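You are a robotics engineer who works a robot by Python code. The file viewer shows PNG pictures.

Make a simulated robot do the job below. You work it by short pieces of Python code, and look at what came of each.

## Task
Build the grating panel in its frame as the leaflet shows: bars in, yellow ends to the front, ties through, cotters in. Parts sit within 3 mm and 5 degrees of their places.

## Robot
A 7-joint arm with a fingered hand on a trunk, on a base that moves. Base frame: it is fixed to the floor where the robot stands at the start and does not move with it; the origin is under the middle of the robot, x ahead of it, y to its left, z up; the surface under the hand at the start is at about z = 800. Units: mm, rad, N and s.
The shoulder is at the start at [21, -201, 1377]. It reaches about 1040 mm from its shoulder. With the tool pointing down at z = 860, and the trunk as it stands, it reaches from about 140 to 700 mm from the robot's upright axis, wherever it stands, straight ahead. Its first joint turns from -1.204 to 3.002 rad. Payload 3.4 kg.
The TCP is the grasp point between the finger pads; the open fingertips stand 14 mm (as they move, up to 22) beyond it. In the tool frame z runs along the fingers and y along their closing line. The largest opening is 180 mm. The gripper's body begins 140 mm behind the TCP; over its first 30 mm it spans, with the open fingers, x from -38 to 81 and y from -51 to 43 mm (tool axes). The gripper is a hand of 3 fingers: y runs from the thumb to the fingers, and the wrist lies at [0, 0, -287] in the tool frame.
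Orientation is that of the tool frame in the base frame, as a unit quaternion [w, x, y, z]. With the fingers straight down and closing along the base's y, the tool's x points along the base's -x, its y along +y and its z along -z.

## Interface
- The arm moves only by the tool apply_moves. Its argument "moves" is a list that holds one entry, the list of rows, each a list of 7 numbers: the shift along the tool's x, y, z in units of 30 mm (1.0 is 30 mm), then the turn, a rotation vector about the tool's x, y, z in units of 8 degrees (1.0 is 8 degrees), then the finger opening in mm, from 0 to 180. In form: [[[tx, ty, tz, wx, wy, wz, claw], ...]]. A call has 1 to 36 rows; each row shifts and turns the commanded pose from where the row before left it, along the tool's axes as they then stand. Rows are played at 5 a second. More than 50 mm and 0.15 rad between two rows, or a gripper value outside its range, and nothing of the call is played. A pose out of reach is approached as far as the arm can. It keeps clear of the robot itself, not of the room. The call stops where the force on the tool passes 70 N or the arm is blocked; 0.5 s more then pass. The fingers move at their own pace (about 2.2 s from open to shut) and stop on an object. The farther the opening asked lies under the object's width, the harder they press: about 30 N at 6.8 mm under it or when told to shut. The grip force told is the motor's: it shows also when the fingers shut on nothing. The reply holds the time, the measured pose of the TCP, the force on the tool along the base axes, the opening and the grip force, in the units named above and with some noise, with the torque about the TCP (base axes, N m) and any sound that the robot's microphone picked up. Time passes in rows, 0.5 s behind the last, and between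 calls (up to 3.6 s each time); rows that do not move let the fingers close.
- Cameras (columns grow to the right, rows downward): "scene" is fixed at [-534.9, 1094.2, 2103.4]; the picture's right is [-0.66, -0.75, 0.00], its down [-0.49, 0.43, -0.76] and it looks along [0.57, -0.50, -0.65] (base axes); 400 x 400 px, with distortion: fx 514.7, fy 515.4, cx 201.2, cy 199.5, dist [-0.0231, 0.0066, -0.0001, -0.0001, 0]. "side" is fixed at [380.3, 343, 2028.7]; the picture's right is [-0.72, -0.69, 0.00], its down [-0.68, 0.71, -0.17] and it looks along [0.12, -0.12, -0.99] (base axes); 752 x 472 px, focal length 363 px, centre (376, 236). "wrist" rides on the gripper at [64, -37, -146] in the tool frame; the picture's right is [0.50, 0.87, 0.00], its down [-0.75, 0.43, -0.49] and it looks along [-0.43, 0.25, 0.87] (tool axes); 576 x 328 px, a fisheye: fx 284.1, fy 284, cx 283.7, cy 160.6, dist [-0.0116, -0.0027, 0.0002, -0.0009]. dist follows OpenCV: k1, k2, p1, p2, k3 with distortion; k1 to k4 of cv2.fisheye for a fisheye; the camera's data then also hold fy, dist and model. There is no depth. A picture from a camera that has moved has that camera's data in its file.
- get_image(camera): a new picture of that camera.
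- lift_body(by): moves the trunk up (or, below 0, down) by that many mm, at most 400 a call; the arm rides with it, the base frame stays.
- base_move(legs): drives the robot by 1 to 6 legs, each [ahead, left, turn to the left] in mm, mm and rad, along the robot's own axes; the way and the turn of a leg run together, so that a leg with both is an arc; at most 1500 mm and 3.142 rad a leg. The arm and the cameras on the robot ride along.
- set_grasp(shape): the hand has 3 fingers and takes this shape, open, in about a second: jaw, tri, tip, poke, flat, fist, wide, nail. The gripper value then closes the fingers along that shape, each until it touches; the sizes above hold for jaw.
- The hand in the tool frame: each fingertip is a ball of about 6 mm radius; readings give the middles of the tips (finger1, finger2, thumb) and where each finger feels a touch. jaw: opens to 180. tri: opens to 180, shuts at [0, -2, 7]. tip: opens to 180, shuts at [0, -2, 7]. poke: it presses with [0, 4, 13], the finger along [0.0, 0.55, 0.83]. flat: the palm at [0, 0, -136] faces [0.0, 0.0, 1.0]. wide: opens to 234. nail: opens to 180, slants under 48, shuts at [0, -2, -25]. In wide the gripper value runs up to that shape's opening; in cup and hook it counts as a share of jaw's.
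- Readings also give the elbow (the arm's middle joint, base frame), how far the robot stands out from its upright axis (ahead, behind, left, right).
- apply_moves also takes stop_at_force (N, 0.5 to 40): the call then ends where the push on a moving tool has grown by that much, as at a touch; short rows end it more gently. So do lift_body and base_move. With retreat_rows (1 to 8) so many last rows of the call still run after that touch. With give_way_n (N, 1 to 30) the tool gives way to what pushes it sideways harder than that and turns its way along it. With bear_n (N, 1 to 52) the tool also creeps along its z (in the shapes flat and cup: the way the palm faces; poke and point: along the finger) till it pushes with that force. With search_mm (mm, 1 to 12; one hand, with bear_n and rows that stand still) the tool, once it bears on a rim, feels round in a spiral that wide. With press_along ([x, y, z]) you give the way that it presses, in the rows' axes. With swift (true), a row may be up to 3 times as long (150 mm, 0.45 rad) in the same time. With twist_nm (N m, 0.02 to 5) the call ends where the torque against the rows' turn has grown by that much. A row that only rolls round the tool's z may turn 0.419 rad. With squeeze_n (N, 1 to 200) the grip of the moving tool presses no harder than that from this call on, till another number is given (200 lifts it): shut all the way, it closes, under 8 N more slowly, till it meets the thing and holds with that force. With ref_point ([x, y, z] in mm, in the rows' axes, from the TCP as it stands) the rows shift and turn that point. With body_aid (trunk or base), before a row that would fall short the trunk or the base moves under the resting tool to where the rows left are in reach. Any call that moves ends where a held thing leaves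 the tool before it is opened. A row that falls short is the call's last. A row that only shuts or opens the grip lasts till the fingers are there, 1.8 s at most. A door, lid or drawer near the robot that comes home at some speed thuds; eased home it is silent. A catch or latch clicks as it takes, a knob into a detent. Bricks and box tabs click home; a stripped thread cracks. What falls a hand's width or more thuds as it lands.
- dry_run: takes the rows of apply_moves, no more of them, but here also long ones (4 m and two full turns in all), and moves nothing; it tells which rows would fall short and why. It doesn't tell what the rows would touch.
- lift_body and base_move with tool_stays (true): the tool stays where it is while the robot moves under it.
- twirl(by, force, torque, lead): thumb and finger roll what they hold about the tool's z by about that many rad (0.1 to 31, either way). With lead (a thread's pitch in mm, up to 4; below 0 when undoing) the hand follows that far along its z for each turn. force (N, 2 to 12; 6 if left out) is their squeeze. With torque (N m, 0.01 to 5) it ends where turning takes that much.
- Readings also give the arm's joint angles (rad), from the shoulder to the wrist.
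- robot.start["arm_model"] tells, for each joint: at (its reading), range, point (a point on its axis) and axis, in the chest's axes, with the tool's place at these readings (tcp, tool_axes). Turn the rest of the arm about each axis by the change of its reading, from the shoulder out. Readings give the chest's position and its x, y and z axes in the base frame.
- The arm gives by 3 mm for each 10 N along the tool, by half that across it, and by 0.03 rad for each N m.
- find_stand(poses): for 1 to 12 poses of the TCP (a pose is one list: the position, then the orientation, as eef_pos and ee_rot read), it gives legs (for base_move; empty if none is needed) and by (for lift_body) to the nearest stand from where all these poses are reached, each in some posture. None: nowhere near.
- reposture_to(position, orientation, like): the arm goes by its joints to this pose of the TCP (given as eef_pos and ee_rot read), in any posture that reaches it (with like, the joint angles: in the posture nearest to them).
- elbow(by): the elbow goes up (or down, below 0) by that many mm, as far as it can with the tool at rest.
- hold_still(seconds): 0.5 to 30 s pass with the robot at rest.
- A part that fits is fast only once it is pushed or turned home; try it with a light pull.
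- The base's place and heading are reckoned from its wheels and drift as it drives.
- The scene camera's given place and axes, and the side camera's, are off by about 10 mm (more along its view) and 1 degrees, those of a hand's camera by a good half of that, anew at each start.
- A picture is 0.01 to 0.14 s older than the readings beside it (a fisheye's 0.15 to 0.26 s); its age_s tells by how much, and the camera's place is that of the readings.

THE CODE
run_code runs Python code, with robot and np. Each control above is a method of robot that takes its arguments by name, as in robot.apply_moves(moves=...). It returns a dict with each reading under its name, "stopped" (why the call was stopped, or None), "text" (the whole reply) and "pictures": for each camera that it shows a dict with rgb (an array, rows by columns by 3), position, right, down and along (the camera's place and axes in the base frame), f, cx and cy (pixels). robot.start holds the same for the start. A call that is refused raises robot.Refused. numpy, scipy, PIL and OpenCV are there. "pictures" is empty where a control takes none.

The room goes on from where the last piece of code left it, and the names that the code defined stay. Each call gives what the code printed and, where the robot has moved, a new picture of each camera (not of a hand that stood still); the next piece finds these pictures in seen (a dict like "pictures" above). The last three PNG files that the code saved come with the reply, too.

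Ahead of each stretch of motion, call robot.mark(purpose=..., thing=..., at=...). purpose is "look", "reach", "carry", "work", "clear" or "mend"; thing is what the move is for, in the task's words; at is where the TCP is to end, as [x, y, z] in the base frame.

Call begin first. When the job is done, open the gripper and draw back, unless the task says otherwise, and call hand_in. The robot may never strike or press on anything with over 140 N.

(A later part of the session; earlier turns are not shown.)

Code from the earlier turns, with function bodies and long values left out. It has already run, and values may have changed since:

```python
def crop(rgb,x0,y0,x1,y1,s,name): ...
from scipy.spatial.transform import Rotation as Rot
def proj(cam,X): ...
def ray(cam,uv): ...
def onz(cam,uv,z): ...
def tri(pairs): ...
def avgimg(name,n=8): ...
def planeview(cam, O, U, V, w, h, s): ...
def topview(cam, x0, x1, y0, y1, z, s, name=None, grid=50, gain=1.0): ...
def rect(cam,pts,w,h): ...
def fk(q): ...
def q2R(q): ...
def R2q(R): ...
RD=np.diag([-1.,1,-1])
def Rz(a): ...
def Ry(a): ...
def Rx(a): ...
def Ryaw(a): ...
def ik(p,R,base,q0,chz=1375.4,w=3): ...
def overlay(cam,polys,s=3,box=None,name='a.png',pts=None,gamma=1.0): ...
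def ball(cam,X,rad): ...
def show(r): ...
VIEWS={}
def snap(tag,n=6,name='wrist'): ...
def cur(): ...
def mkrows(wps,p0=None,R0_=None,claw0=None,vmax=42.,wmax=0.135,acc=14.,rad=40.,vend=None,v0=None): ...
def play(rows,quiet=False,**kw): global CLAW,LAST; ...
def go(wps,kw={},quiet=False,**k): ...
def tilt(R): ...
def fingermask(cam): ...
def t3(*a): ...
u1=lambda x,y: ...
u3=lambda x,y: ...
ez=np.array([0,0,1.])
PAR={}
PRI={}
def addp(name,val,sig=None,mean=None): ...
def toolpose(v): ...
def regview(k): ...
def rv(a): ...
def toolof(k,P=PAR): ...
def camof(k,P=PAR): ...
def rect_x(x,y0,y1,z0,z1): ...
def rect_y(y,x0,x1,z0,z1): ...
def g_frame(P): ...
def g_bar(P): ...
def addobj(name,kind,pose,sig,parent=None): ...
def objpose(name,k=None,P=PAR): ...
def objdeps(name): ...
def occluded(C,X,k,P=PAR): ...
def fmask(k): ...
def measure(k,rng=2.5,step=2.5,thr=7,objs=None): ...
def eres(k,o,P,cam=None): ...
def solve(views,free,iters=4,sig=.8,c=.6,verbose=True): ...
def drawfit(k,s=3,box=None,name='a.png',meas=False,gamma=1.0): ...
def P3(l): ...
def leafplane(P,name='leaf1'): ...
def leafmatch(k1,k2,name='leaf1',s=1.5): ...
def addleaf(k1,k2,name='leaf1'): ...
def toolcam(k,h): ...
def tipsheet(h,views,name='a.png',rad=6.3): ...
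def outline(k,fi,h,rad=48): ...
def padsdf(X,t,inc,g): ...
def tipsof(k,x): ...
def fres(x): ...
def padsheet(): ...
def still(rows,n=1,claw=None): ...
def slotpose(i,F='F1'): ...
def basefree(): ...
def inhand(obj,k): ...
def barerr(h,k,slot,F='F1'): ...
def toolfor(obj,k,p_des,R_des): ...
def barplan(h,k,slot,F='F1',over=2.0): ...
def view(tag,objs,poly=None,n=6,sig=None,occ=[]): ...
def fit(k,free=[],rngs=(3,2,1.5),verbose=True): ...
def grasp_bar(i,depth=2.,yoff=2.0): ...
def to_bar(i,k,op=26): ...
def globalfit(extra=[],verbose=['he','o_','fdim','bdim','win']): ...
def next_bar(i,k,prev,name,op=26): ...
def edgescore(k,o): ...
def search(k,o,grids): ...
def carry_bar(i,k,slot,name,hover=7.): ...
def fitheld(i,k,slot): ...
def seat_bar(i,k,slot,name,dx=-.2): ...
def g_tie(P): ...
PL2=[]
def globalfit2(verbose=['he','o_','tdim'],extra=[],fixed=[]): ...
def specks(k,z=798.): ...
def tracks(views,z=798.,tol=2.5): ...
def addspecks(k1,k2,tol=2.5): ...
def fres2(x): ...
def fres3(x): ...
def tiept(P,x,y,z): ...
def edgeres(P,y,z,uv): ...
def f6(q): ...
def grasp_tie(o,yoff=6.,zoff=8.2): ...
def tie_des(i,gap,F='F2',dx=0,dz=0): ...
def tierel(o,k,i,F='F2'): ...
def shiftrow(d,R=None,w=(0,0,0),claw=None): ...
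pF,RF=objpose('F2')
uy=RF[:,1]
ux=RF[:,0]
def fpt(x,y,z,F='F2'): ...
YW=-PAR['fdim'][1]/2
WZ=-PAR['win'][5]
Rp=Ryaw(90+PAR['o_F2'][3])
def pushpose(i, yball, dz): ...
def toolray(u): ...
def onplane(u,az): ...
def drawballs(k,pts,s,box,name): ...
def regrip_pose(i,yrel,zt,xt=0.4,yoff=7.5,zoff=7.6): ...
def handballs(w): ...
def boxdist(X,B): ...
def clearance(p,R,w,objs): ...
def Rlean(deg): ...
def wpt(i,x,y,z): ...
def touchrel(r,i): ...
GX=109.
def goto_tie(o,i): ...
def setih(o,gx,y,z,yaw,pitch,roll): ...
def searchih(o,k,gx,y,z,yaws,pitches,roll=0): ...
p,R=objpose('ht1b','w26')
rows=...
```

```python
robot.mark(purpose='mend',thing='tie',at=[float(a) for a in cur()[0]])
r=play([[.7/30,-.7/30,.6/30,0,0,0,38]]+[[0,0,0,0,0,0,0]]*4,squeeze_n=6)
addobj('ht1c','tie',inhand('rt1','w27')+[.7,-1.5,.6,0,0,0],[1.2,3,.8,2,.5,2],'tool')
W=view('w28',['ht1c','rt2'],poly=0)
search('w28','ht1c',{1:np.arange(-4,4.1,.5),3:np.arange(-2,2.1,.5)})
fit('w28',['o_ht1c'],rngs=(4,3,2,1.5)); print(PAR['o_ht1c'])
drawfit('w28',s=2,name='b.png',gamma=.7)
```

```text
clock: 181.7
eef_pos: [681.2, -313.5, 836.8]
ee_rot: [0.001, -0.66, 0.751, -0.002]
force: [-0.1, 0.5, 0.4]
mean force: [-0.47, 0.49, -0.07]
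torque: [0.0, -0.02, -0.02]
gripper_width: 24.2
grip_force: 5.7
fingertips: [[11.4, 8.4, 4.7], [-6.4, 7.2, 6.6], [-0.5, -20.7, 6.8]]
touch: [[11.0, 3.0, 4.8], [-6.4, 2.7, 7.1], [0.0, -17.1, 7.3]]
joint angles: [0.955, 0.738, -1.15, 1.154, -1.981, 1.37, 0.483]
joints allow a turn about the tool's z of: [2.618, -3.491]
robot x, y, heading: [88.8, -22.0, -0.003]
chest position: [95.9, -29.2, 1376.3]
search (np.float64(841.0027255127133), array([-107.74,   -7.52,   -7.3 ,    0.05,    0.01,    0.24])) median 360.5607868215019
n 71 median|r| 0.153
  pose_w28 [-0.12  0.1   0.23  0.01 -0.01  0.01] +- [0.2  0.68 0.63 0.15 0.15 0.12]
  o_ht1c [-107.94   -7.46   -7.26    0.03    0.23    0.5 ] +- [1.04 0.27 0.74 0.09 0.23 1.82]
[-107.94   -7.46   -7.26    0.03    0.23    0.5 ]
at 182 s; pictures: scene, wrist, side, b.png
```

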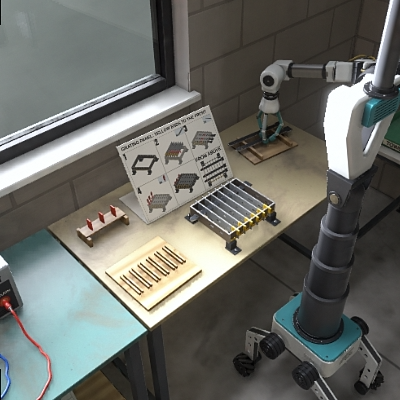

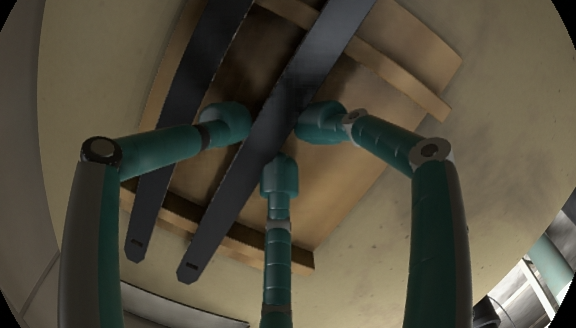

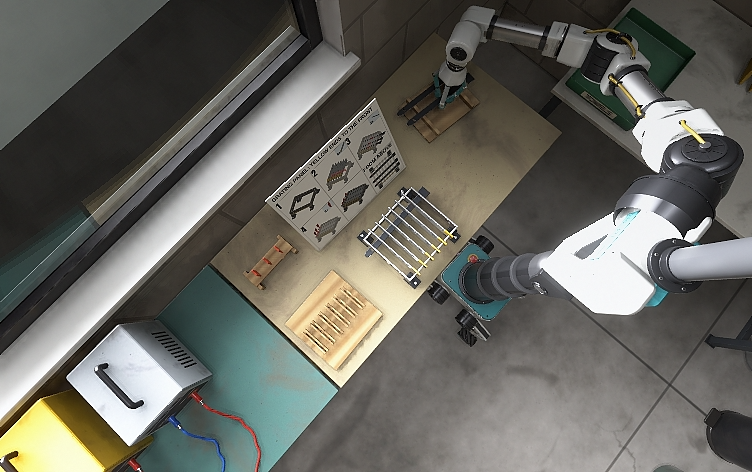

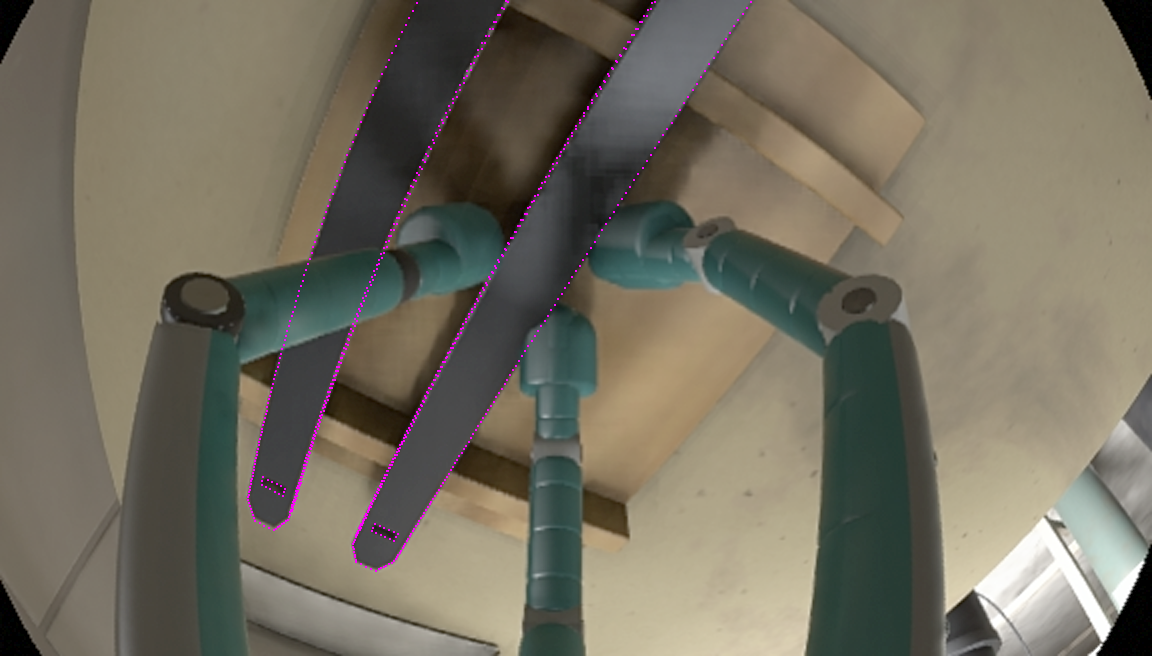

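```python
robot.mark(purpose='carry',thing='tie',at=[float(a) for a in cur()[0]+ez*22])
r=play(still([shiftrow(ez*s) for s in (2,5,7,5,3)],2))
addobj('ht1d','tie',PAR['o_ht1c'].copy(),[.5,2,1.5,4,4,3],'tool')
W=view('w29',['ht1d','rt2'],poly=0)
searchih('ht1d','w29',107.9,-7.4,-7.5,np.arange(-5,5.1,.5),np.arange(-8,6.1,.5))
fit('w29',['o_ht1d'],rngs=(3,2,1.5)); print(PAR['o_ht1d'])
drawfit('w29',s=2,name='b.png',gamma=.7)
```

```text
clock: 183.4
eef_pos: [680.1, -313.8, 860.5]
ee_rot: [0.002, -0.66, 0.751, -0.002]
force: [-0.3, -0.2, -2.4]
mean force: [0.21, -0.21, -2.18]
torque: [0.0, 0.04, -0.01]
gripper_width: 23.9
grip_force: 5.9
fingertips: [[11.8, 6.0, 4.6], [-6.6, 6.1, 6.7], [0.1, -21.6, 6.8]]
touch: [[11.7, 1.9, 4.8], [-5.1, 2.0, 7.4], [0.2, -17.6, 7.0]]
joint angles: [0.976, 0.761, -1.143, 1.201, -1.969, 1.408, 0.503]
joints allow a turn about the tool's z of: [2.618, -3.491]
robot x, y, heading: [88.8, -22.0, -0.003]
chest position: [96.2, -29.5, 1376.3]
best [(np.float64(859.6279303715944), np.float64(0.0), np.float64(-4.5)), (np.float64(851.9401470509597), np.float64(0.0), np.float64(-5.0))]
n 81 median|r| 0.218
  pose_w29 [-0.72  0.08 -0.15  0.02  0.02 -0.01] +- [0.23 0.62 0.56 0.14 0.15 0.12]
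  o_ht1d [-107.66   -9.09  -15.47    0.38   -4.52    0.85] +- [0.49 0.37 1.35 0.11 0.34 2.37]
[-107.66   -9.09  -15.47    0.38   -4.52    0.85]
at 183 s; pictures: scene, wrist, side, b.png
```

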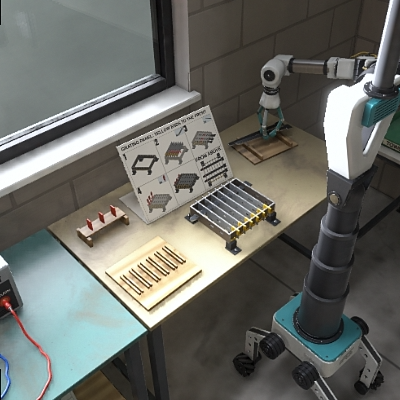

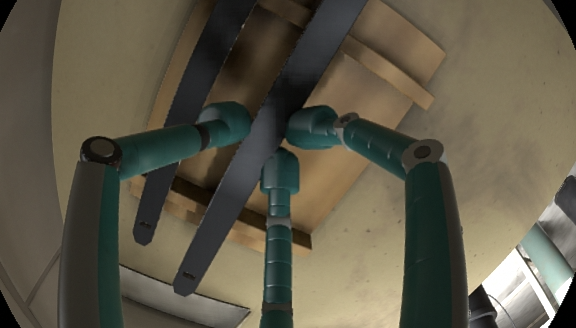

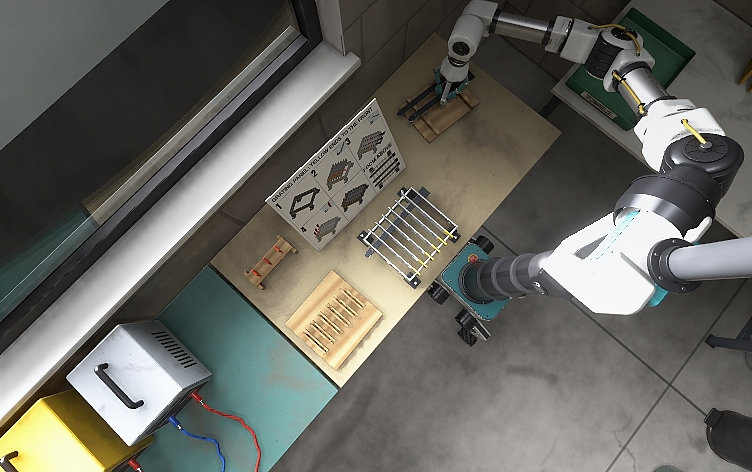

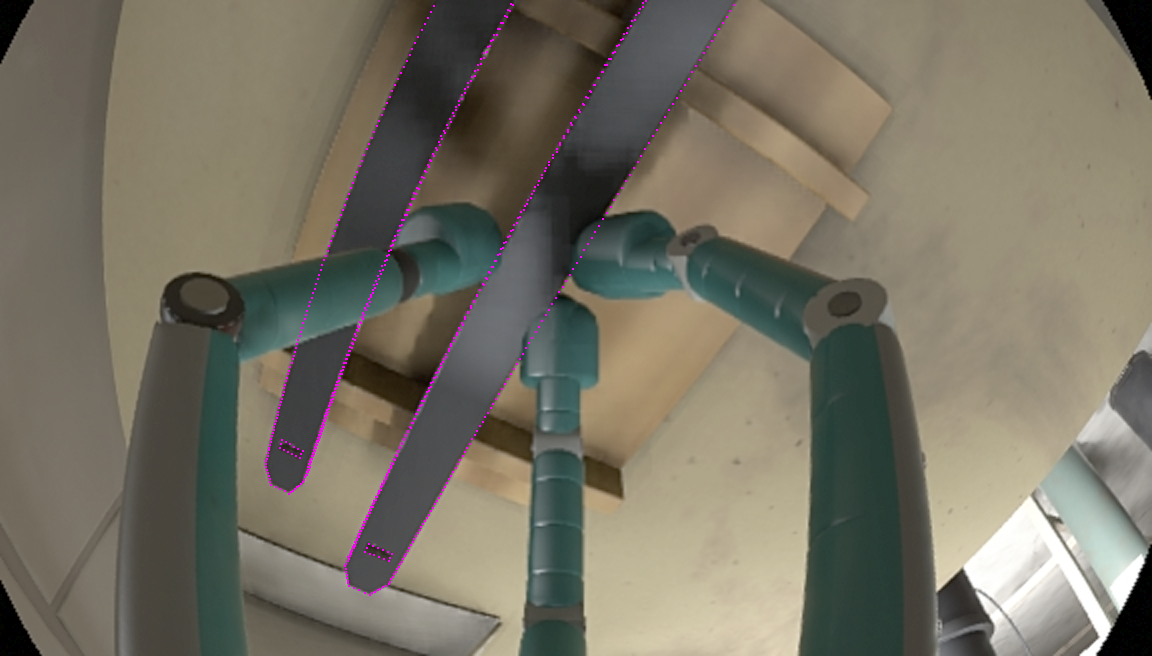

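```python
r=robot.hold_still(seconds=0.6); LAST=r; show(r)
addobj('ht1e','tie',PAR['o_ht1d'].copy(),[.5,2,1.5,4,4,3],'tool')
W=view('w30',['ht1e','rt2'],poly=0)
fit('w30',['o_ht1e'],rngs=(4,3,2,1.5)); print(PAR['o_ht1e'],PAR['o_ht1d'])
drawfit('w30',s=6,box=(150,220,250,310),name='b.png',gamma=.7)
```

```text
clock: 184.0
eef_pos: [680.0, -313.9, 860.3]
ee_rot: [0.002, -0.66, 0.751, -0.002]
force: [0.0, 0.3, -3.6]
mean force: [0.25, -0.01, -2.16]
torque: [0.01, 0.03, 0.0]
gripper_width: 24.3
grip_force: 6.7
fingertips: [[11.8, 6.0, 4.6], [-6.6, 6.1, 6.7], [0.4, -23.1, 6.8]]
touch: [[12.2, 0.9, 4.7], [-5.7, 1.1, 7.4], [0.7, -19.4, 7.1]]
joint angles: [0.976, 0.761, -1.143, 1.201, -1.969, 1.408, 0.503]
robot x, y, heading: [88.8, -22.0, -0.003]
chest position: [96.2, -29.5, 1376.3]
n 81 median|r| 0.255
  pose_w30 [-0.72  0.06 -0.18  0.02  0.03 -0.03] +- [0.23 0.62 0.56 0.14 0.15 0.11]
  o_ht1e [-107.77  -10.41  -14.9     0.77   -3.9     1.32] +- [0.49 0.38 1.37 0.11 0.34 2.44]
[-107.77  -10.41  -14.9     0.77   -3.9     1.32] [-107.66   -9.09  -15.47    0.38   -4.52    0.85]
at 184 s; pictures: scene, wrist, side, b.png
```

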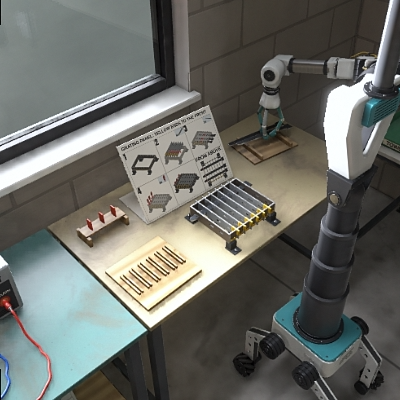

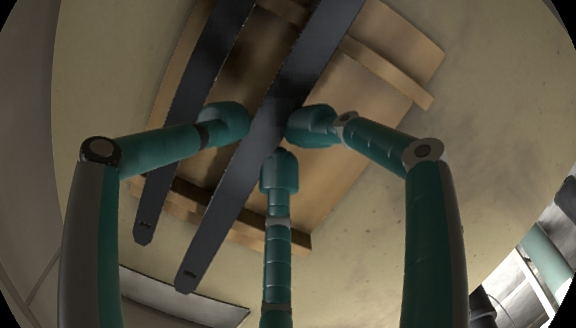

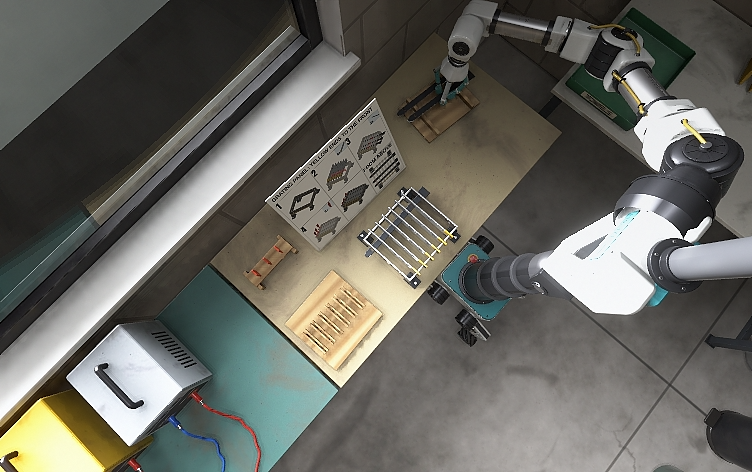

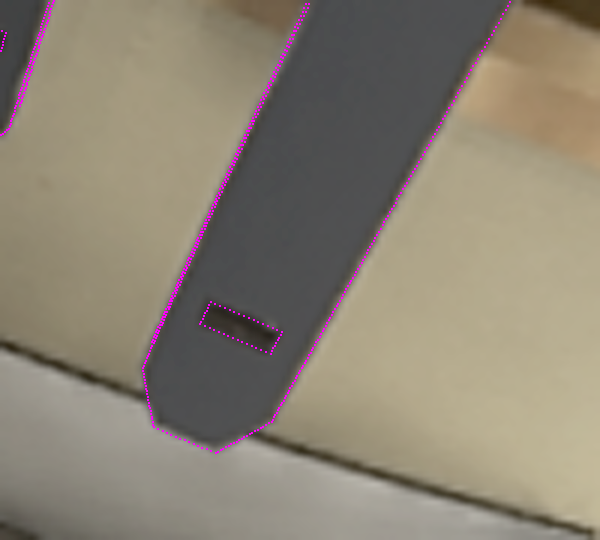

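```python
addobj('rt1o','tie',[669.82,-419.26,830.53,82.95,0,0],[2,2,1.5,1,.05,.3])
for k in ['w1','w2','w3','w24']:
    VIEWS[k]['objs']=['rt1o' if o=='rt1' else o for o in VIEWS[k]['objs']]
PRI['tdim'][0][:]=[268,30,20,5,34,13,10,5,238,5.5,10.5]; PRI['tdim'][1][:]=[3,.5,.5,.1,.5,2,1,.1,3,1,1]
old=PAR['tdim'].copy(); ks=['w1','w2','w3','w24']
for rng in (2,1.5,1.5):
    for k in ks: measure(k,rng)
    solve(ks,['tdim','o_rt0','o_rt1o','o_rt2']+['pose_'+k for k in ks],iters=3,verbose=False)
solve(ks,['tdim','o_rt0','o_rt1o','o_rt2']+['pose_'+k for k in ks],iters=2)
print(old)
```

```text
n 578 median|r| 0.15
  tdim [267.34  29.86  19.84   5.01  34.14  12.15  10.11   5.   237.71   5.51  10.27] +- [0.87 0.45 0.09 0.1  0.45 0.95 0.68 0.1  0.81 0.5  0.6 ]
  o_rt0 [ 614.59 -412.02  830.53   83.05    0.02    0.05] +- [0.17 0.61 0.15 0.06 0.12 0.3 ]
  o_rt1o [ 669.96 -418.87  830.45   83.     -0.01    0.02] +- [0.26 0.8  0.58 0.06 0.05 0.3 ]
  o_rt2 [ 725.46 -425.67  830.53   82.99    0.02    0.14] +- [0.3  1.35 0.15 0.11 0.13 0.29]
  pose_w1 [-0.41  1.61 -0.02 -0.    0.05  0.02] +- [0.21 0.2  0.18 0.05 0.06 0.03]
  pose_w2 [ 0.12 -0.98 -0.85 -0.07  0.07  0.04] +- [0.09 0.12 0.12 0.03 0.04 0.02]
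  pose_w3 [ 0.23 -0.47  1.55  0.06 -0.01  0.04] +- [0.05 0.06 0.07 0.02 0.02 0.01]
  pose_w24 [ 0.04 -0.01  0.08 -0.07 -0.01 -0.08] +- [0.21 0.56 0.44 0.13 0.15 0.08]
[269.    29.8   19.76   5.16  33.92  13.09   9.84   5.16 238.08   5.47  10.34]
at 184 s; pictures: none, as the robot has not moved
```

```python
def tierel(o,k,i,F='F2'):
    pF,RF_=objpose(F,k); p,R=objpose(o,k); w=PAR['win']; b=PAR['fdim'][1]/2
    c=np.array([w[i],-b,-w[5]])
    f=lambda s: RF_.T@(p+R[:,0]*s-pF)-c
    ang=Rot.from_matrix((RF_@Rz(90)).T@R).as_euler('ZYX',degrees=True)
    print('tip rel window (x, y, z)',f(PAR['tdim'][0]).round(2),' grip',f(GX).round(2),' shoulder',f(0).round(2),' yaw,pitch,roll',ang.round(2))
    return f(PAR['tdim'][0]),f(GX),ang
PRI['o_ht1c'][0][:]=[-107.5,-7.4,-6.6,0,0,0]; PRI['o_ht1c'][1][:]=[2,1,.5,1,.15,1]
fit('w28',['o_ht1c']); gx=-PAR['o_ht1c'][0]
PRI['o_ht1e'][0][:]=PAR['o_ht1e']; PRI['o_ht1e'][0][0]=-gx+.25; PRI['o_ht1e'][1][:]=[.4,2,1.5,4,4,2]; PRI['o_ht1e'][0][5]=0
fit('w30',['o_ht1e'])
def carry_tie(o,k,i,gap=6.):
    pt,Rt=toolfor(o,k,*tie_des(i,gap)); p0,R0=toolof(k)
    rows,poses=mkrows([(pt+ux*22-uy*58+ez*2,Rt,0,28),(pt-uy*16,Rt,0,14),(pt,Rt,0,8)],p0,R0,vmax=28,acc=8,rad=45)
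    ih=PAR['o_'+o]; Rih=Rot.from_euler('ZYX',ih[3:],degrees=True).as_matrix()
    for p,R in poses: print(np.round(p,1),np.round(p+R@RD@(ih[:3]+Rih@[267,0,0]),1),np.round(p+R@RD@(ih[:3]+Rih@[-30,0,0]),1))
    print(tilt(Rt)); return rows,pt
rows,pt=carry_tie('ht1e','w30',1)
```

```text
n 72 median|r| 0.136
  pose_w28 [-0.17  0.11  0.25  0.02 -0.01  0.01] +- [0.2  0.68 0.61 0.15 0.15 0.12]
  o_ht1c [-109.03   -7.6    -6.7    -0.01    0.04    0.12] +- [0.99 0.23 0.46 0.08 0.13 0.97]
n 82 median|r| 0.186
  pose_w30 [-0.71 -0.09 -0.36 -0.02  0.04 -0.03] +- [0.23 0.61 0.55 0.14 0.15 0.11]
  o_ht1e [-108.86  -10.6   -14.5     0.75   -4.14    0.78] +- [0.39 0.37 1.35 0.11 0.34 1.75]
[ 672.6 -310.9  860.2] [ 699.2 -155.5  864.8] [ 666.4 -450.   843.8]
[ 658.8 -305.   860.5] [ 684.  -149.5  864.4] [ 653.7 -444.2  844.7]
[ 638.1 -296.3  860.9] [ 661.4 -140.4  863.7] [ 634.7 -435.6  846. ]
[ 613.2 -285.7  861.3] [ 634.2 -129.5  862.9] [ 612.  -425.3  847.5]
[ 588.3 -275.2  861.7] [ 607.  -118.7  862.2] [ 589.2 -414.8  849.1]
[ 563.5 -264.7  862.2] [ 579.8 -107.9  861.4] [ 566.4 -404.4  850.6]
[ 538.6 -254.1  862.6] [552.6 -97.1 860.6] [ 543.6 -393.9  852.2]
[ 513.7 -243.6  863.1] [525.4 -86.4 859.8] [ 520.8 -383.3  853.7]
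[ 488.8 -233.1  863.5] [498.1 -75.8 859. ] [ 498.  -372.7  855.3]
[ 465.9 -223.2  863.9] [473.1 -65.8 858.2] [ 477.  -362.8  856.7]
[ 451.8 -213.6  863.9] [457.4 -56.2 857.4] [ 464.3 -353.1  857.4]
[ 443.  -204.2  863.6] [448.6 -46.8 857.1] [ 455.6 -343.7  857.1]
[ 436.  -193.   863.1] [441.5 -35.6 856.6] [ 448.5 -332.5  856.6]
[ 429.4 -181.2  862.5] [435.  -23.8 856. ] [ 442.  -320.7  856.1]
[ 426.2 -172.3  862.2] [431.8 -14.8 855.7] [ 438.8 -311.8  855.8]
[ 425.5 -164.7  862.2] [431.1  -7.3 855.7] [ 438.1 -304.2  855.7]
[ 425.4 -158.7  862.2] [431.   -1.2 855.7] [ 438.  -298.1  855.7]
[90.54  4.14 -0.85]
at 184 s; pictures: none, as the robot has not moved
```

```python
robot.mark(purpose='carry',thing='tie',at=[float(a) for a in pt])
r=play(still(rows,2))
NV=[31]
def look_tie(prev,i,others,box=(140,225,260,320),search_=True,gxs=.4,s=8):
    k='w%d'%NV[0]; o='ht_%d'%NV[0]; NV[0]+=1
    q=PAR['o_'+prev].copy(); addobj(o,'tie',q,[gxs,2,1.5,4,4,2],'tool'); PRI['o_'+o][0][5]=q[5]*.5
    view(k,['F2']+PL2+others+[o],poly=0)
    if search_:
        R=Rot.from_euler('ZYX',q[3:],degrees=True).as_matrix(); g=-q[0]/R[0,0]; c=q[:3]+R[:,0]*g
        searchih(o,k,g,c[1],c[2],q[3]+np.arange(-3,3.1,.4),q[4]+np.arange(-3,3.1,.4),q[5]*.5)
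    fit(k,['o_'+o],rngs=(3,2,1.5)); out=tierel(o,k,i)
    drawfit(k,s=s,box=box,name='b.png',gamma=.6)
    return k,o,out
k,o,out=look_tie('ht1e',1,['t0']); drawfit(k,s=2,name='a.png',gamma=.7)
```

```text
clock: 188.2
eef_pos: [426.1, -157.6, 861.3]
ee_rot: [0.023, 0.71, -0.704, 0.029]
force: [-0.3, 0.6, -1.6]
mean force: [-0.2, 0.44, -2.53]
torque: [-0.01, 0.03, 0.01]
gripper_width: 24.5
grip_force: 6.1
fingertips: [[11.8, 6.0, 4.6], [-6.6, 6.1, 6.7], [0.4, -21.2, 5.9]]
touch: [[12.0, 0.9, 5.4], [-6.0, 1.6, 7.8], [-0.3, -19.0, 6.9]]
joint angles: [0.808, 0.791, -1.302, 2.058, -2.21, 1.616, 1.183]
joints allow a turn about the tool's z of: [2.269, -4.538]
robot x, y, heading: [88.8, -22.0, -0.003]
chest position: [94.8, -27.1, 1374.2]
best [(np.float64(1052.9848999407359), np.float64(0.9466448315981292), np.float64(-4.3362223145437415)), (np.float64(1047.3771442022999), np.float64(0.9466448315981292), np.float64(-3.936222314543742))]
n 170 median|r| 0.165
  pose_w31 [ 0.22  0.01  0.61  0.11 -0.01 -0.08] +- [0.47 0.52 0.44 0.13 0.12 0.12]
  o_ht_31 [-108.8    -9.94  -15.82    0.6    -4.68    0.88] +- [0.39 0.32 1.32 0.1  0.33 1.75]
tip rel window (x, y, z) [ 0.53 -5.36  1.6 ]  grip [  -0.2  -163.7    -0.07]  shoulder [  -0.69 -272.69   -1.22]  yaw,pitch,roll [-0.26 -0.6   0.39]
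at 188 s; pictures: scene, wrist, side, b.png, a.png
```

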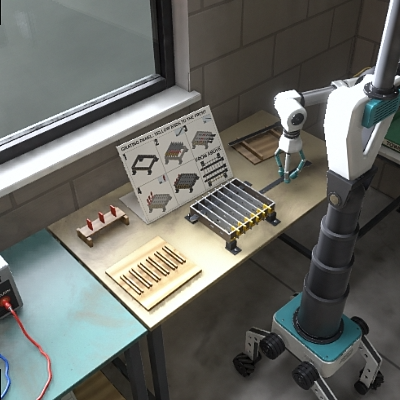

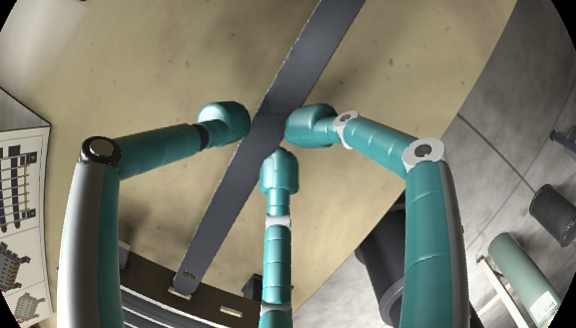

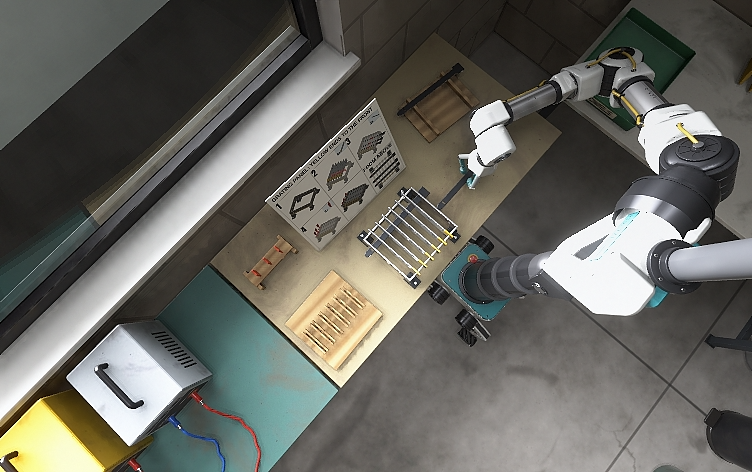

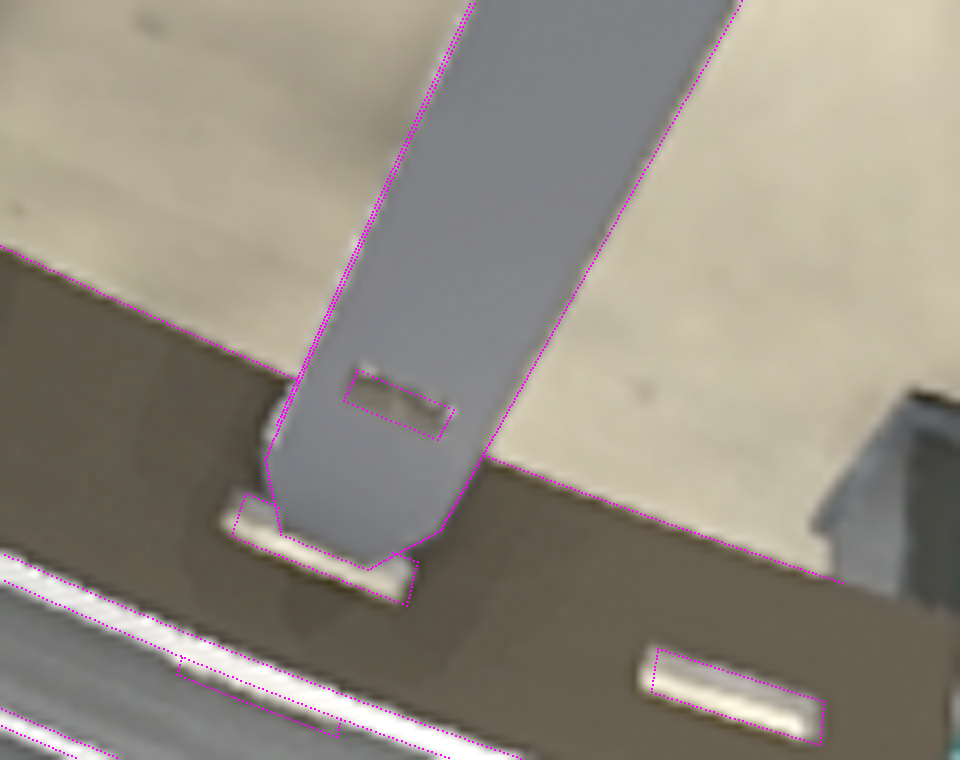

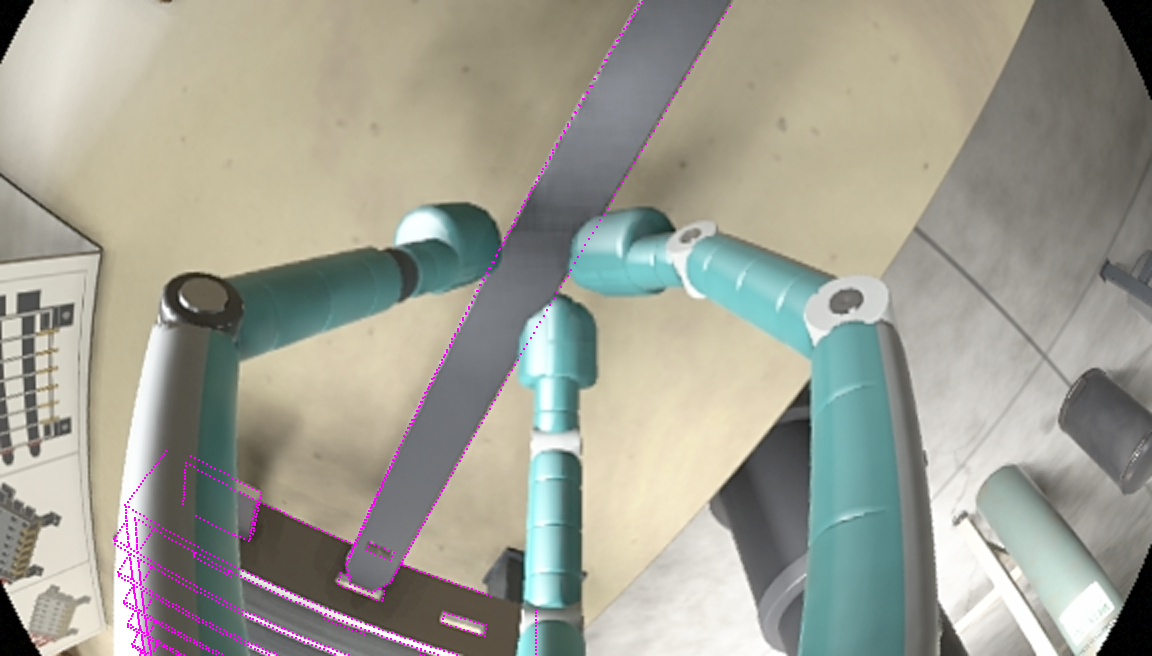

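```python
robot.mark(purpose='work',thing='tie',at=[float(a) for a in cur()[0]+uy*3.4-ez*1.3])
r=play(still([shiftrow(uy*1.7-ez*.8),shiftrow(uy*1.7-ez*.5)],1))
k,o,out=look_tie(o,1,['t0'],search_=False)
```

```text
clock: 188.9
eef_pos: [425.2, -154.5, 860.8]
ee_rot: [0.023, 0.71, -0.704, 0.029]
force: [-0.8, 0.9, -1.7]
torque: [0.0, 0.03, 0.0]
gripper_width: 24.5
grip_force: 6.3
fingertips: [[11.8, 6.0, 4.6], [-6.6, 6.1, 6.7], [0.4, -21.2, 5.9]]
touch: [[12.3, 1.1, 4.9], [-6.3, 1.5, 7.0], [0.4, -19.3, 7.4]]
joint angles: [0.808, 0.782, -1.302, 2.054, -2.213, 1.618, 1.187]
joints allow a turn about the tool's z of: [2.269, -4.538]
robot x, y, heading: [88.8, -22.0, -0.003]
chest position: [94.8, -27.1, 1374.2]
n 174 median|r| 0.157
  pose_w32 [ 0.18 -0.46  0.1   0.03 -0.01 -0.09] +- [0.45 0.49 0.43 0.13 0.12 0.11]
  o_ht_32 [-108.77   -9.77  -16.71    0.56   -4.92    1.13] +- [0.39 0.31 1.3  0.1  0.33 1.74]
tip rel window (x, y, z) [ 0.48 -2.87 -0.06]  grip [  -0.55 -161.2    -2.15]  shoulder [  -1.27 -270.19   -3.59]  yaw,pitch,roll [-0.37 -0.76  0.61]
at 189 s; pictures: scene, wrist, side, b.png
```

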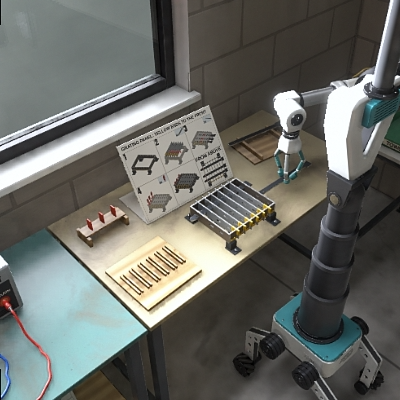

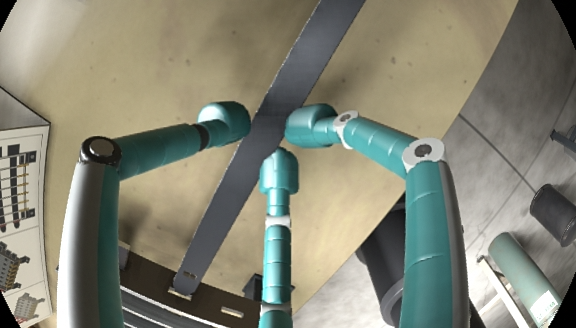

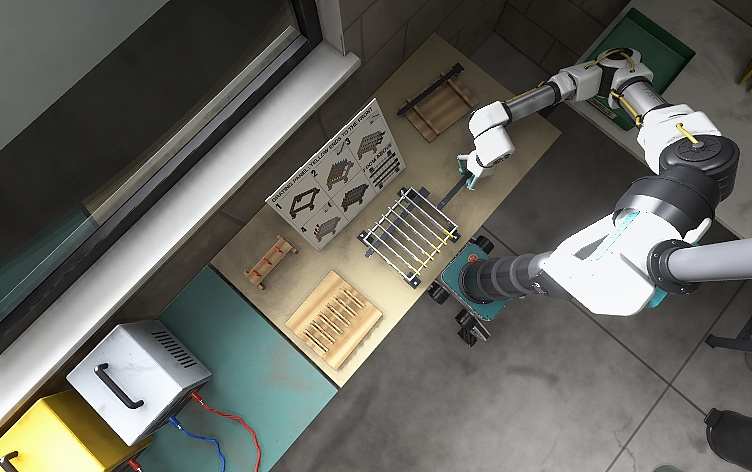

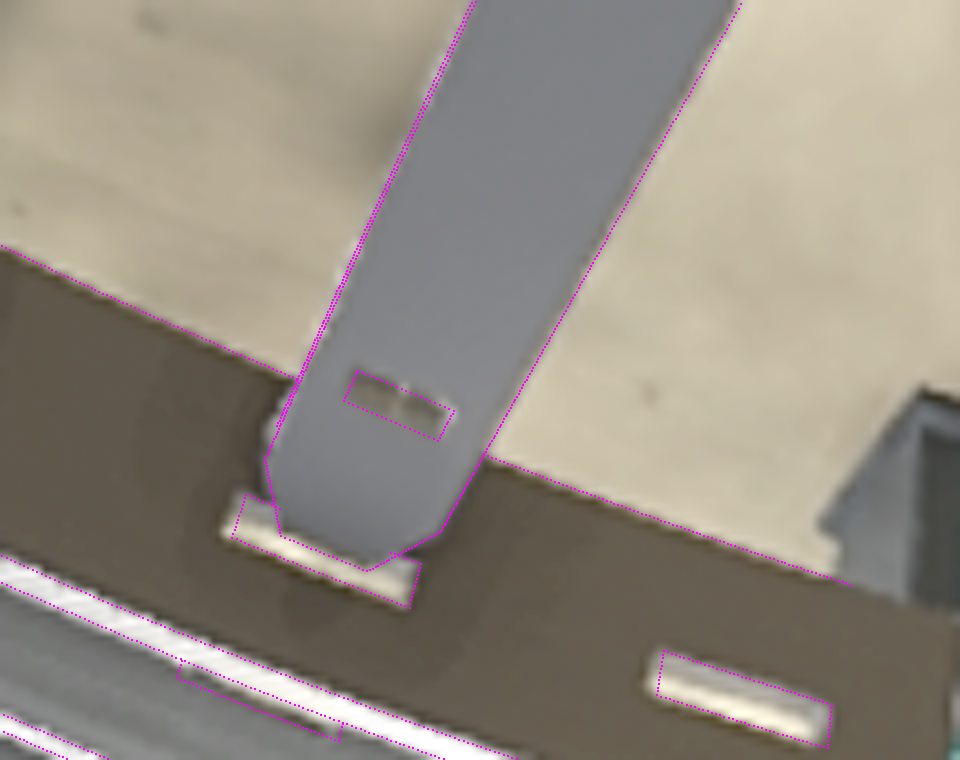

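```python
def slide_in(total,dz,dx,guard=4.5):
    steps=[1.5,1.5,2,3,4]; 
    rest=total-sum(steps)-7; n=int(np.ceil(rest/5)); steps+=[rest/n]*n+[4,3]
    rows=[shiftrow(uy*s+(ez*dz/4+ux*dx/4 if 4<=i<8 else 0)) for i,s in enumerate(steps)]
    robot.mark(purpose='work',thing='tie',at=[float(a) for a in cur()[0]+uy*total])
    return play(still(rows,1),stop_at_force=guard)
r=slide_in(121,1.2,1.0)
print(RF.T@(cur()[0]-wpt(1,0,0,0)))
k,o,out=look_tie(o,1,['t0'],search_=False,gxs=1.5,box=(100,100,340,328),s=4)
```

```text
clock: 194.9
eef_pos: [423.4, -33.9, 863.5]
ee_rot: [0.023, 0.71, -0.703, 0.03]
force: [0.9, 0.3, -2.2]
torque: [0.01, -0.01, -0.01]
gripper_width: 24.5
grip_force: 5.9
fingertips: [[11.8, 6.0, 4.6], [-6.6, 6.1, 6.7], [0.4, -21.2, 5.9]]
touch: [[11.8, 1.2, 5.3], [-6.1, 1.1, 6.3], [0.4, -19.5, 6.5]]
joint angles: [0.829, 0.454, -1.34, 1.922, -2.267, 1.738, 1.335]
joints allow a turn about the tool's z of: [1.92, -4.712]
robot x, y, heading: [88.8, -22.0, -0.003]
chest position: [95.1, -27.0, 1375.5]
[ -8.32 -38.83   7.8 ]
n 539 median|r| 0.194
  pose_w33 [-0.15 -1.33 -0.17 -0.22  0.2  -0.1 ] +- [0.17 0.08 0.13 0.06 0.09 0.06]
  o_ht_33 [-108.77   -9.66  -16.74    0.36   -5.21    0.89] +- [1.5  0.37 1.41 0.18 1.42 1.87]
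tip rel window (x, y, z) [  1.66 117.12   2.9 ]  grip [  0.33 -41.2    0.83]  shoulder [  -0.58 -150.19   -0.59]  yaw,pitch,roll [-0.48 -0.75  0.61]
at 195 s; pictures: scene, wrist, side, b.png
```

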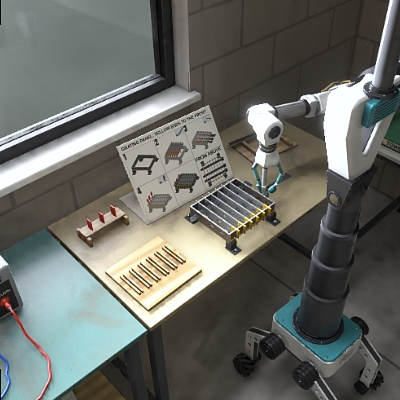

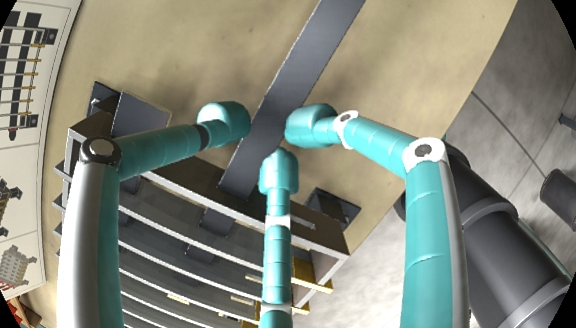

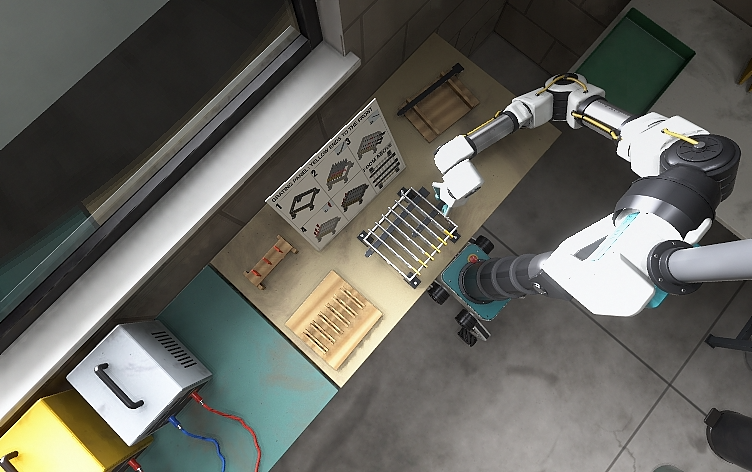

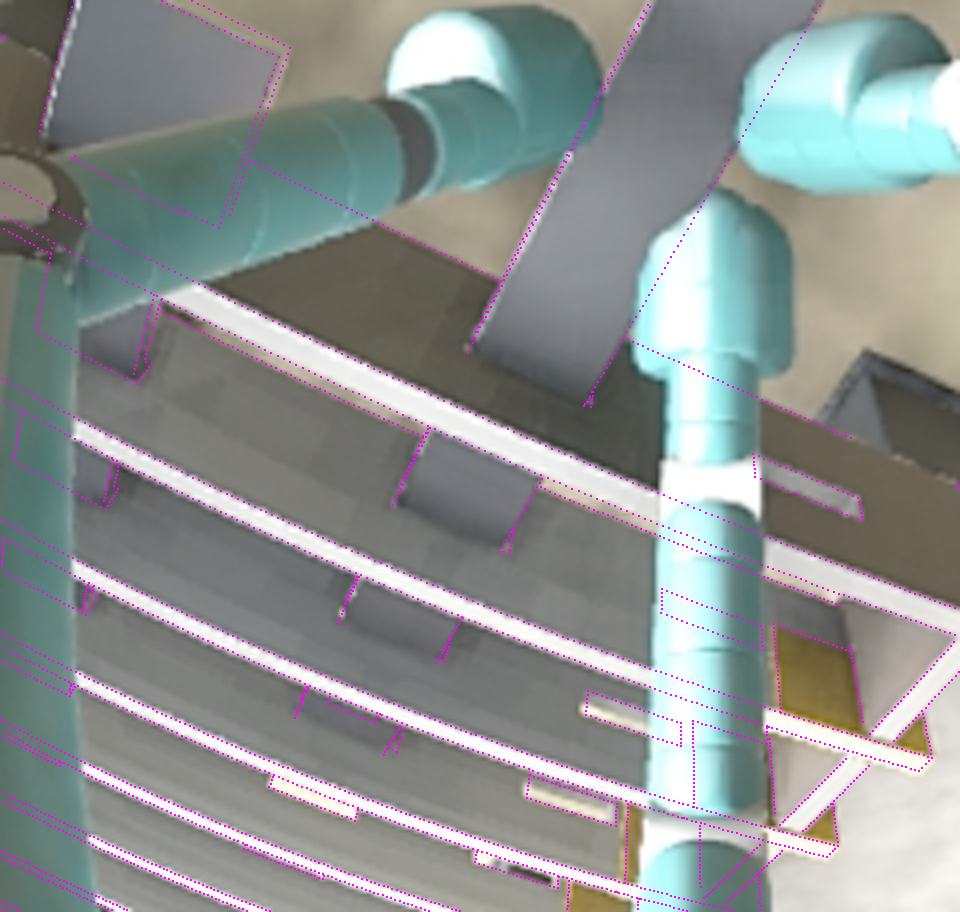

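```python
def slide_back(i,ysh,name,others):
    p0,R0=cur(); pg=regrip_pose(i,ysh+38,-2.0,xt=0.3,yoff=6.,zoff=7.0)
    rows,poses=mkrows([(p0+ux*2.5-uy*10,None,44),(pg,Rp,44)],p0,R0,44,vmax=24,acc=10,rad=6)
    rows=[[0,0,0,0,0,0,44]]+rows
    robot.mark(purpose='reach',thing='tie',at=[float(a) for a in pg])
    r=play(still(rows,2)); print(RF.T@(cur()[0]-wpt(i,0,0,0)))
    addobj(name,'tie',[PAR['win'][i]+.3,YW+ysh,WZ-2.6,90,-.75,0],[1,3,.8,.5,.3,1.5],'F2')
    k='w%d'%NV[0]; NV[0]+=1
    view(k,['F2']+PL2+others+[name],poly=36)
    search(k,name,{1:np.arange(-5,5.1,1),0:np.arange(-2,2.1,1)})
    fit(k,['o_'+name],rngs=(3,2,1.5)); tierel(name,k,i); ih=inhand(name,k); print('in hand',ih.round(2))
    drawfit(k,s=2,name='b.png',gamma=.7); return k,ih
k,ih=slide_back(1,-149.5,'t1',['t0'])
```

```text
clock: 197.5
eef_pos: [428.0, -106.8, 859.3]
ee_rot: [-0.004, 0.717, -0.697, 0.0]
force: [-0.7, -0.4, 0.4]
mean force: [-0.23, 0.15, 0.25]
torque: [-0.01, -0.01, 0.0]
gripper_width: 44.2
grip_force: 0.0
fingertips: [[23.4, 14.1, 7.4], [-25.1, 14.4, 6.9], [0.9, -28.5, 7.6]]
joint angles: [0.796, 0.707, -1.293, 2.018, -2.206, 1.58, 1.189]
joints allow a turn about the tool's z of: [2.269, -4.538]
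robot x, y, heading: [88.8, -22.0, -0.003]
chest position: [94.5, -28.2, 1375.4]
[  -5.44 -111.82    3.59]
search (np.float64(1234.587379332607), array([ -11.85, -267.62,  -20.34,   90.  ,   -0.75,    0.  ])) median 840.4691919404795
n 312 median|r| 0.124
  pose_w34 [-0.21  1.55  0.62 -0.12  0.07 -0.01] +- [0.35 0.32 0.34 0.09 0.1  0.1 ]
  o_t1 [ -11.95 -266.04  -20.62   90.02   -0.65   -0.35] +- [0.41 0.34 0.65 0.15 0.29 1.27]
tip rel window (x, y, z) [  0.11 118.4    0.17]  grip [  0.17 -39.93  -1.64]  shoulder [   0.21 -148.92   -2.89]  yaw,pitch,roll [ 0.02 -0.65 -0.35]
in hand [-38.08  -5.65  -6.67  -0.3   -0.51  -0.12]
at 198 s; pictures: scene, wrist, side, b.png
```

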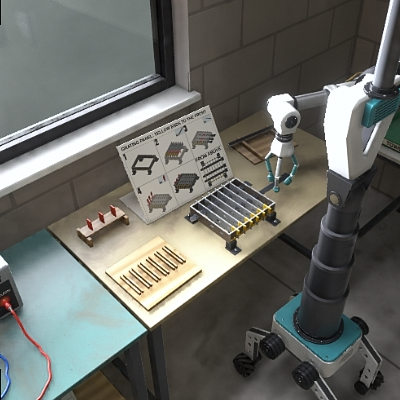

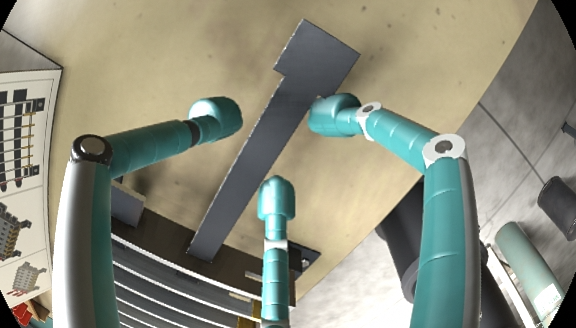

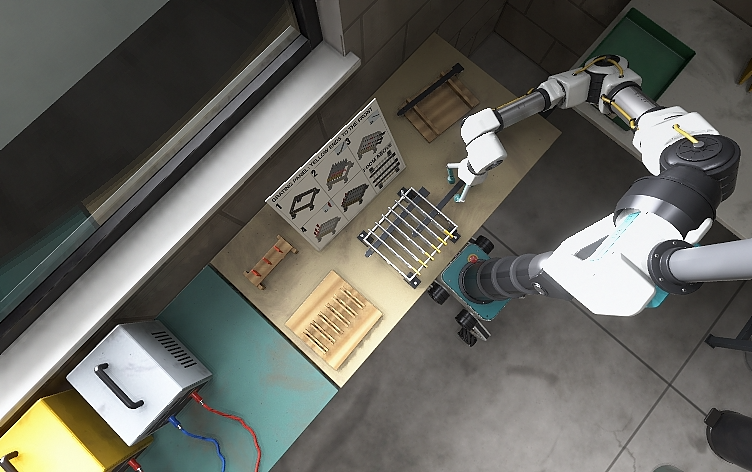

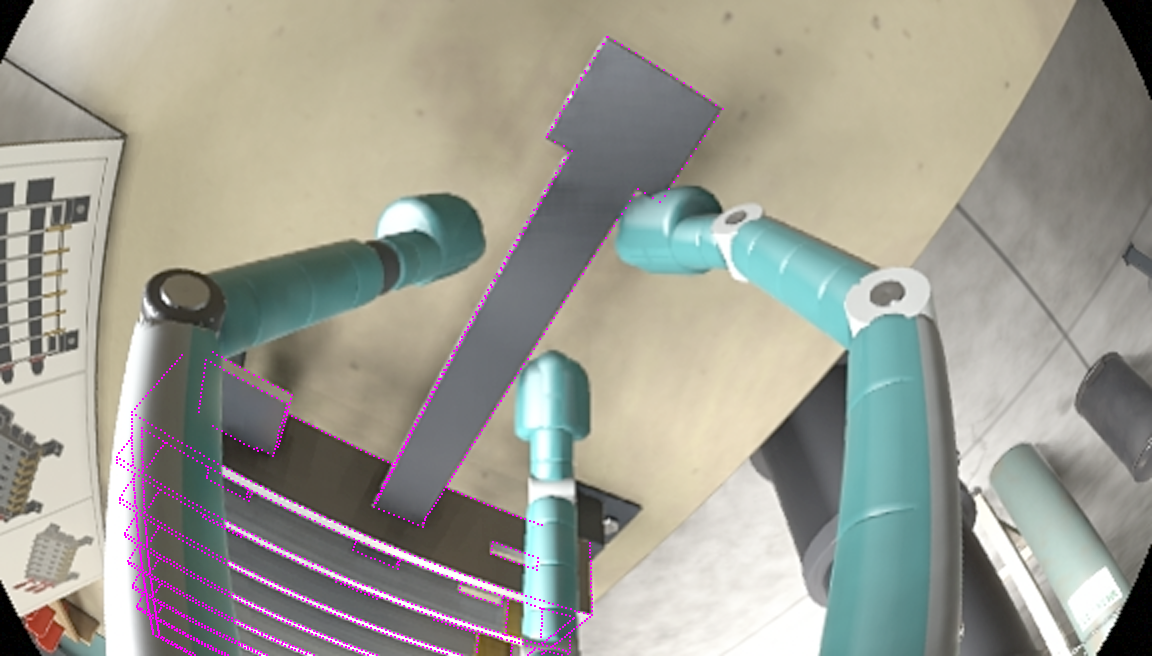

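```python
def second_push(i,name,others,lift,total):
    robot.mark(purpose='work',thing='tie',at=[float(a) for a in cur()[0]+uy*total])
    r=play([shiftrow(-ux*1.0,claw=36)]+[[0,0,0,0,0,0,0]]*3,squeeze_n=6)
    z0=cur()[0][2]
    steps=[0.5,2,3,4]; rest=total-sum(steps)-7; n=int(np.ceil(rest/5)); steps+=[rest/n]*n+[4,3]
    rows=[shiftrow(uy*s+ez*(lift*.6 if j==0 else lift*.4 if j==1 else 0)) for j,s in enumerate(steps)]
    r=play(still(rows,1),stop_at_force=5)
    rel=RF.T@(cur()[0]-wpt(i,0,0,0)); print(rel)
    PAR['o_'+name][[1,2,4]]=[YW+rel[1]-38.5,WZ-.5,0]; PRI['o_'+name][0][:]=PAR['o_'+name]
    k='w%d'%NV[0]; NV[0]+=1
    view(k,['F2']+PL2+others+[name],poly=0)
    search(k,name,{1:np.arange(-5,5.1,1),0:np.arange(-2,2.1,1)})
    fit(k,['o_'+name],rngs=(3,2,1.5)); tierel(name,k,i); print('in hand',inhand(name,k).round(2))
    drawfit(k,s=2,name='b.png',gamma=.7); return k
k=second_push(1,'t1',['t0'],1.5,70)
```

```text
clock: 199.6
eef_pos: [427.1, -106.2, 860.2]
ee_rot: [-0.003, 0.717, -0.697, 0.001]
force: [-0.9, 1.1, 0.7]
mean force: [-0.35, 0.31, 0.22]
torque: [0.01, 0.0, -0.01]
gripper_width: 19.4
grip_force: 6.1
fingertips: [[12.3, 6.7, 8.3], [-6.9, 5.2, 8.2], [-0.1, -23.9, 8.0]]
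touch: [-, [-6.8, 1.3, 6.6], [-0.5, -18.8, 7.7]]
joint angles: [0.796, 0.705, -1.295, 2.018, -2.206, 1.581, 1.19]
joints allow a turn about the tool's z of: [2.269, -4.712]
robot x, y, heading: [88.8, -22.0, -0.003]
chest position: [94.4, -28.2, 1375.4]
clock: 202.9
eef_pos: [426.0, -55.6, 860.0]
ee_rot: [-0.003, 0.717, -0.697, 0.001]
force: [-0.7, 2.2, 0.4]
torque: [0.01, 0.05, -0.01]
gripper_width: 17.8
grip_force: 6.3
fingertips: [[5.8, 5.5, 4.6], [-2.9, 5.1, 6.6], [0.3, -22.2, 7.3]]
touch: [-, [-1.3, 2.3, 4.8], [0.0, -19.7, 4.6]]
joint angles: [0.801, 0.574, -1.307, 1.972, -2.236, 1.63, 1.253]
joints allow a turn about the tool's z of: [2.269, -4.538]
robot x, y, heading: [88.8, -21.9, -0.003]
chest position: [94.8, -25.9, 1377.3]
stopped in row 14: the force on the tool changed by as much as was asked; the commanded pose now lies on the row's line, as far along as the tool got
[ -6.24 -60.58   4.3 ]
search (np.float64(825.5024968161758), array([  -9.95, -216.2 ,  -18.24,   90.02,    0.  ,   -0.35])) median 459.914585483767
n 476 median|r| 0.173
  pose_w35 [-0.88  0.55  0.13 -0.16  0.2  -0.12] +- [0.21 0.11 0.17 0.07 0.09 0.08]
  o_t1 [ -10.41 -216.22  -17.91   90.56   -0.01   -0.42] +- [0.31 0.14 0.67 0.16 0.29 1.39]
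tip rel window (x, y, z) [ -0.85 168.23  -0.13]  grip [ 0.69  9.89 -0.15]  shoulder [  1.74 -99.1   -0.17]  yaw,pitch,roll [ 0.56 -0.01 -0.42]
in hand [-38.51  -9.12  -4.27   0.36   0.05  -0.33]
at 203 s; pictures: scene, wrist, side, b.png
```

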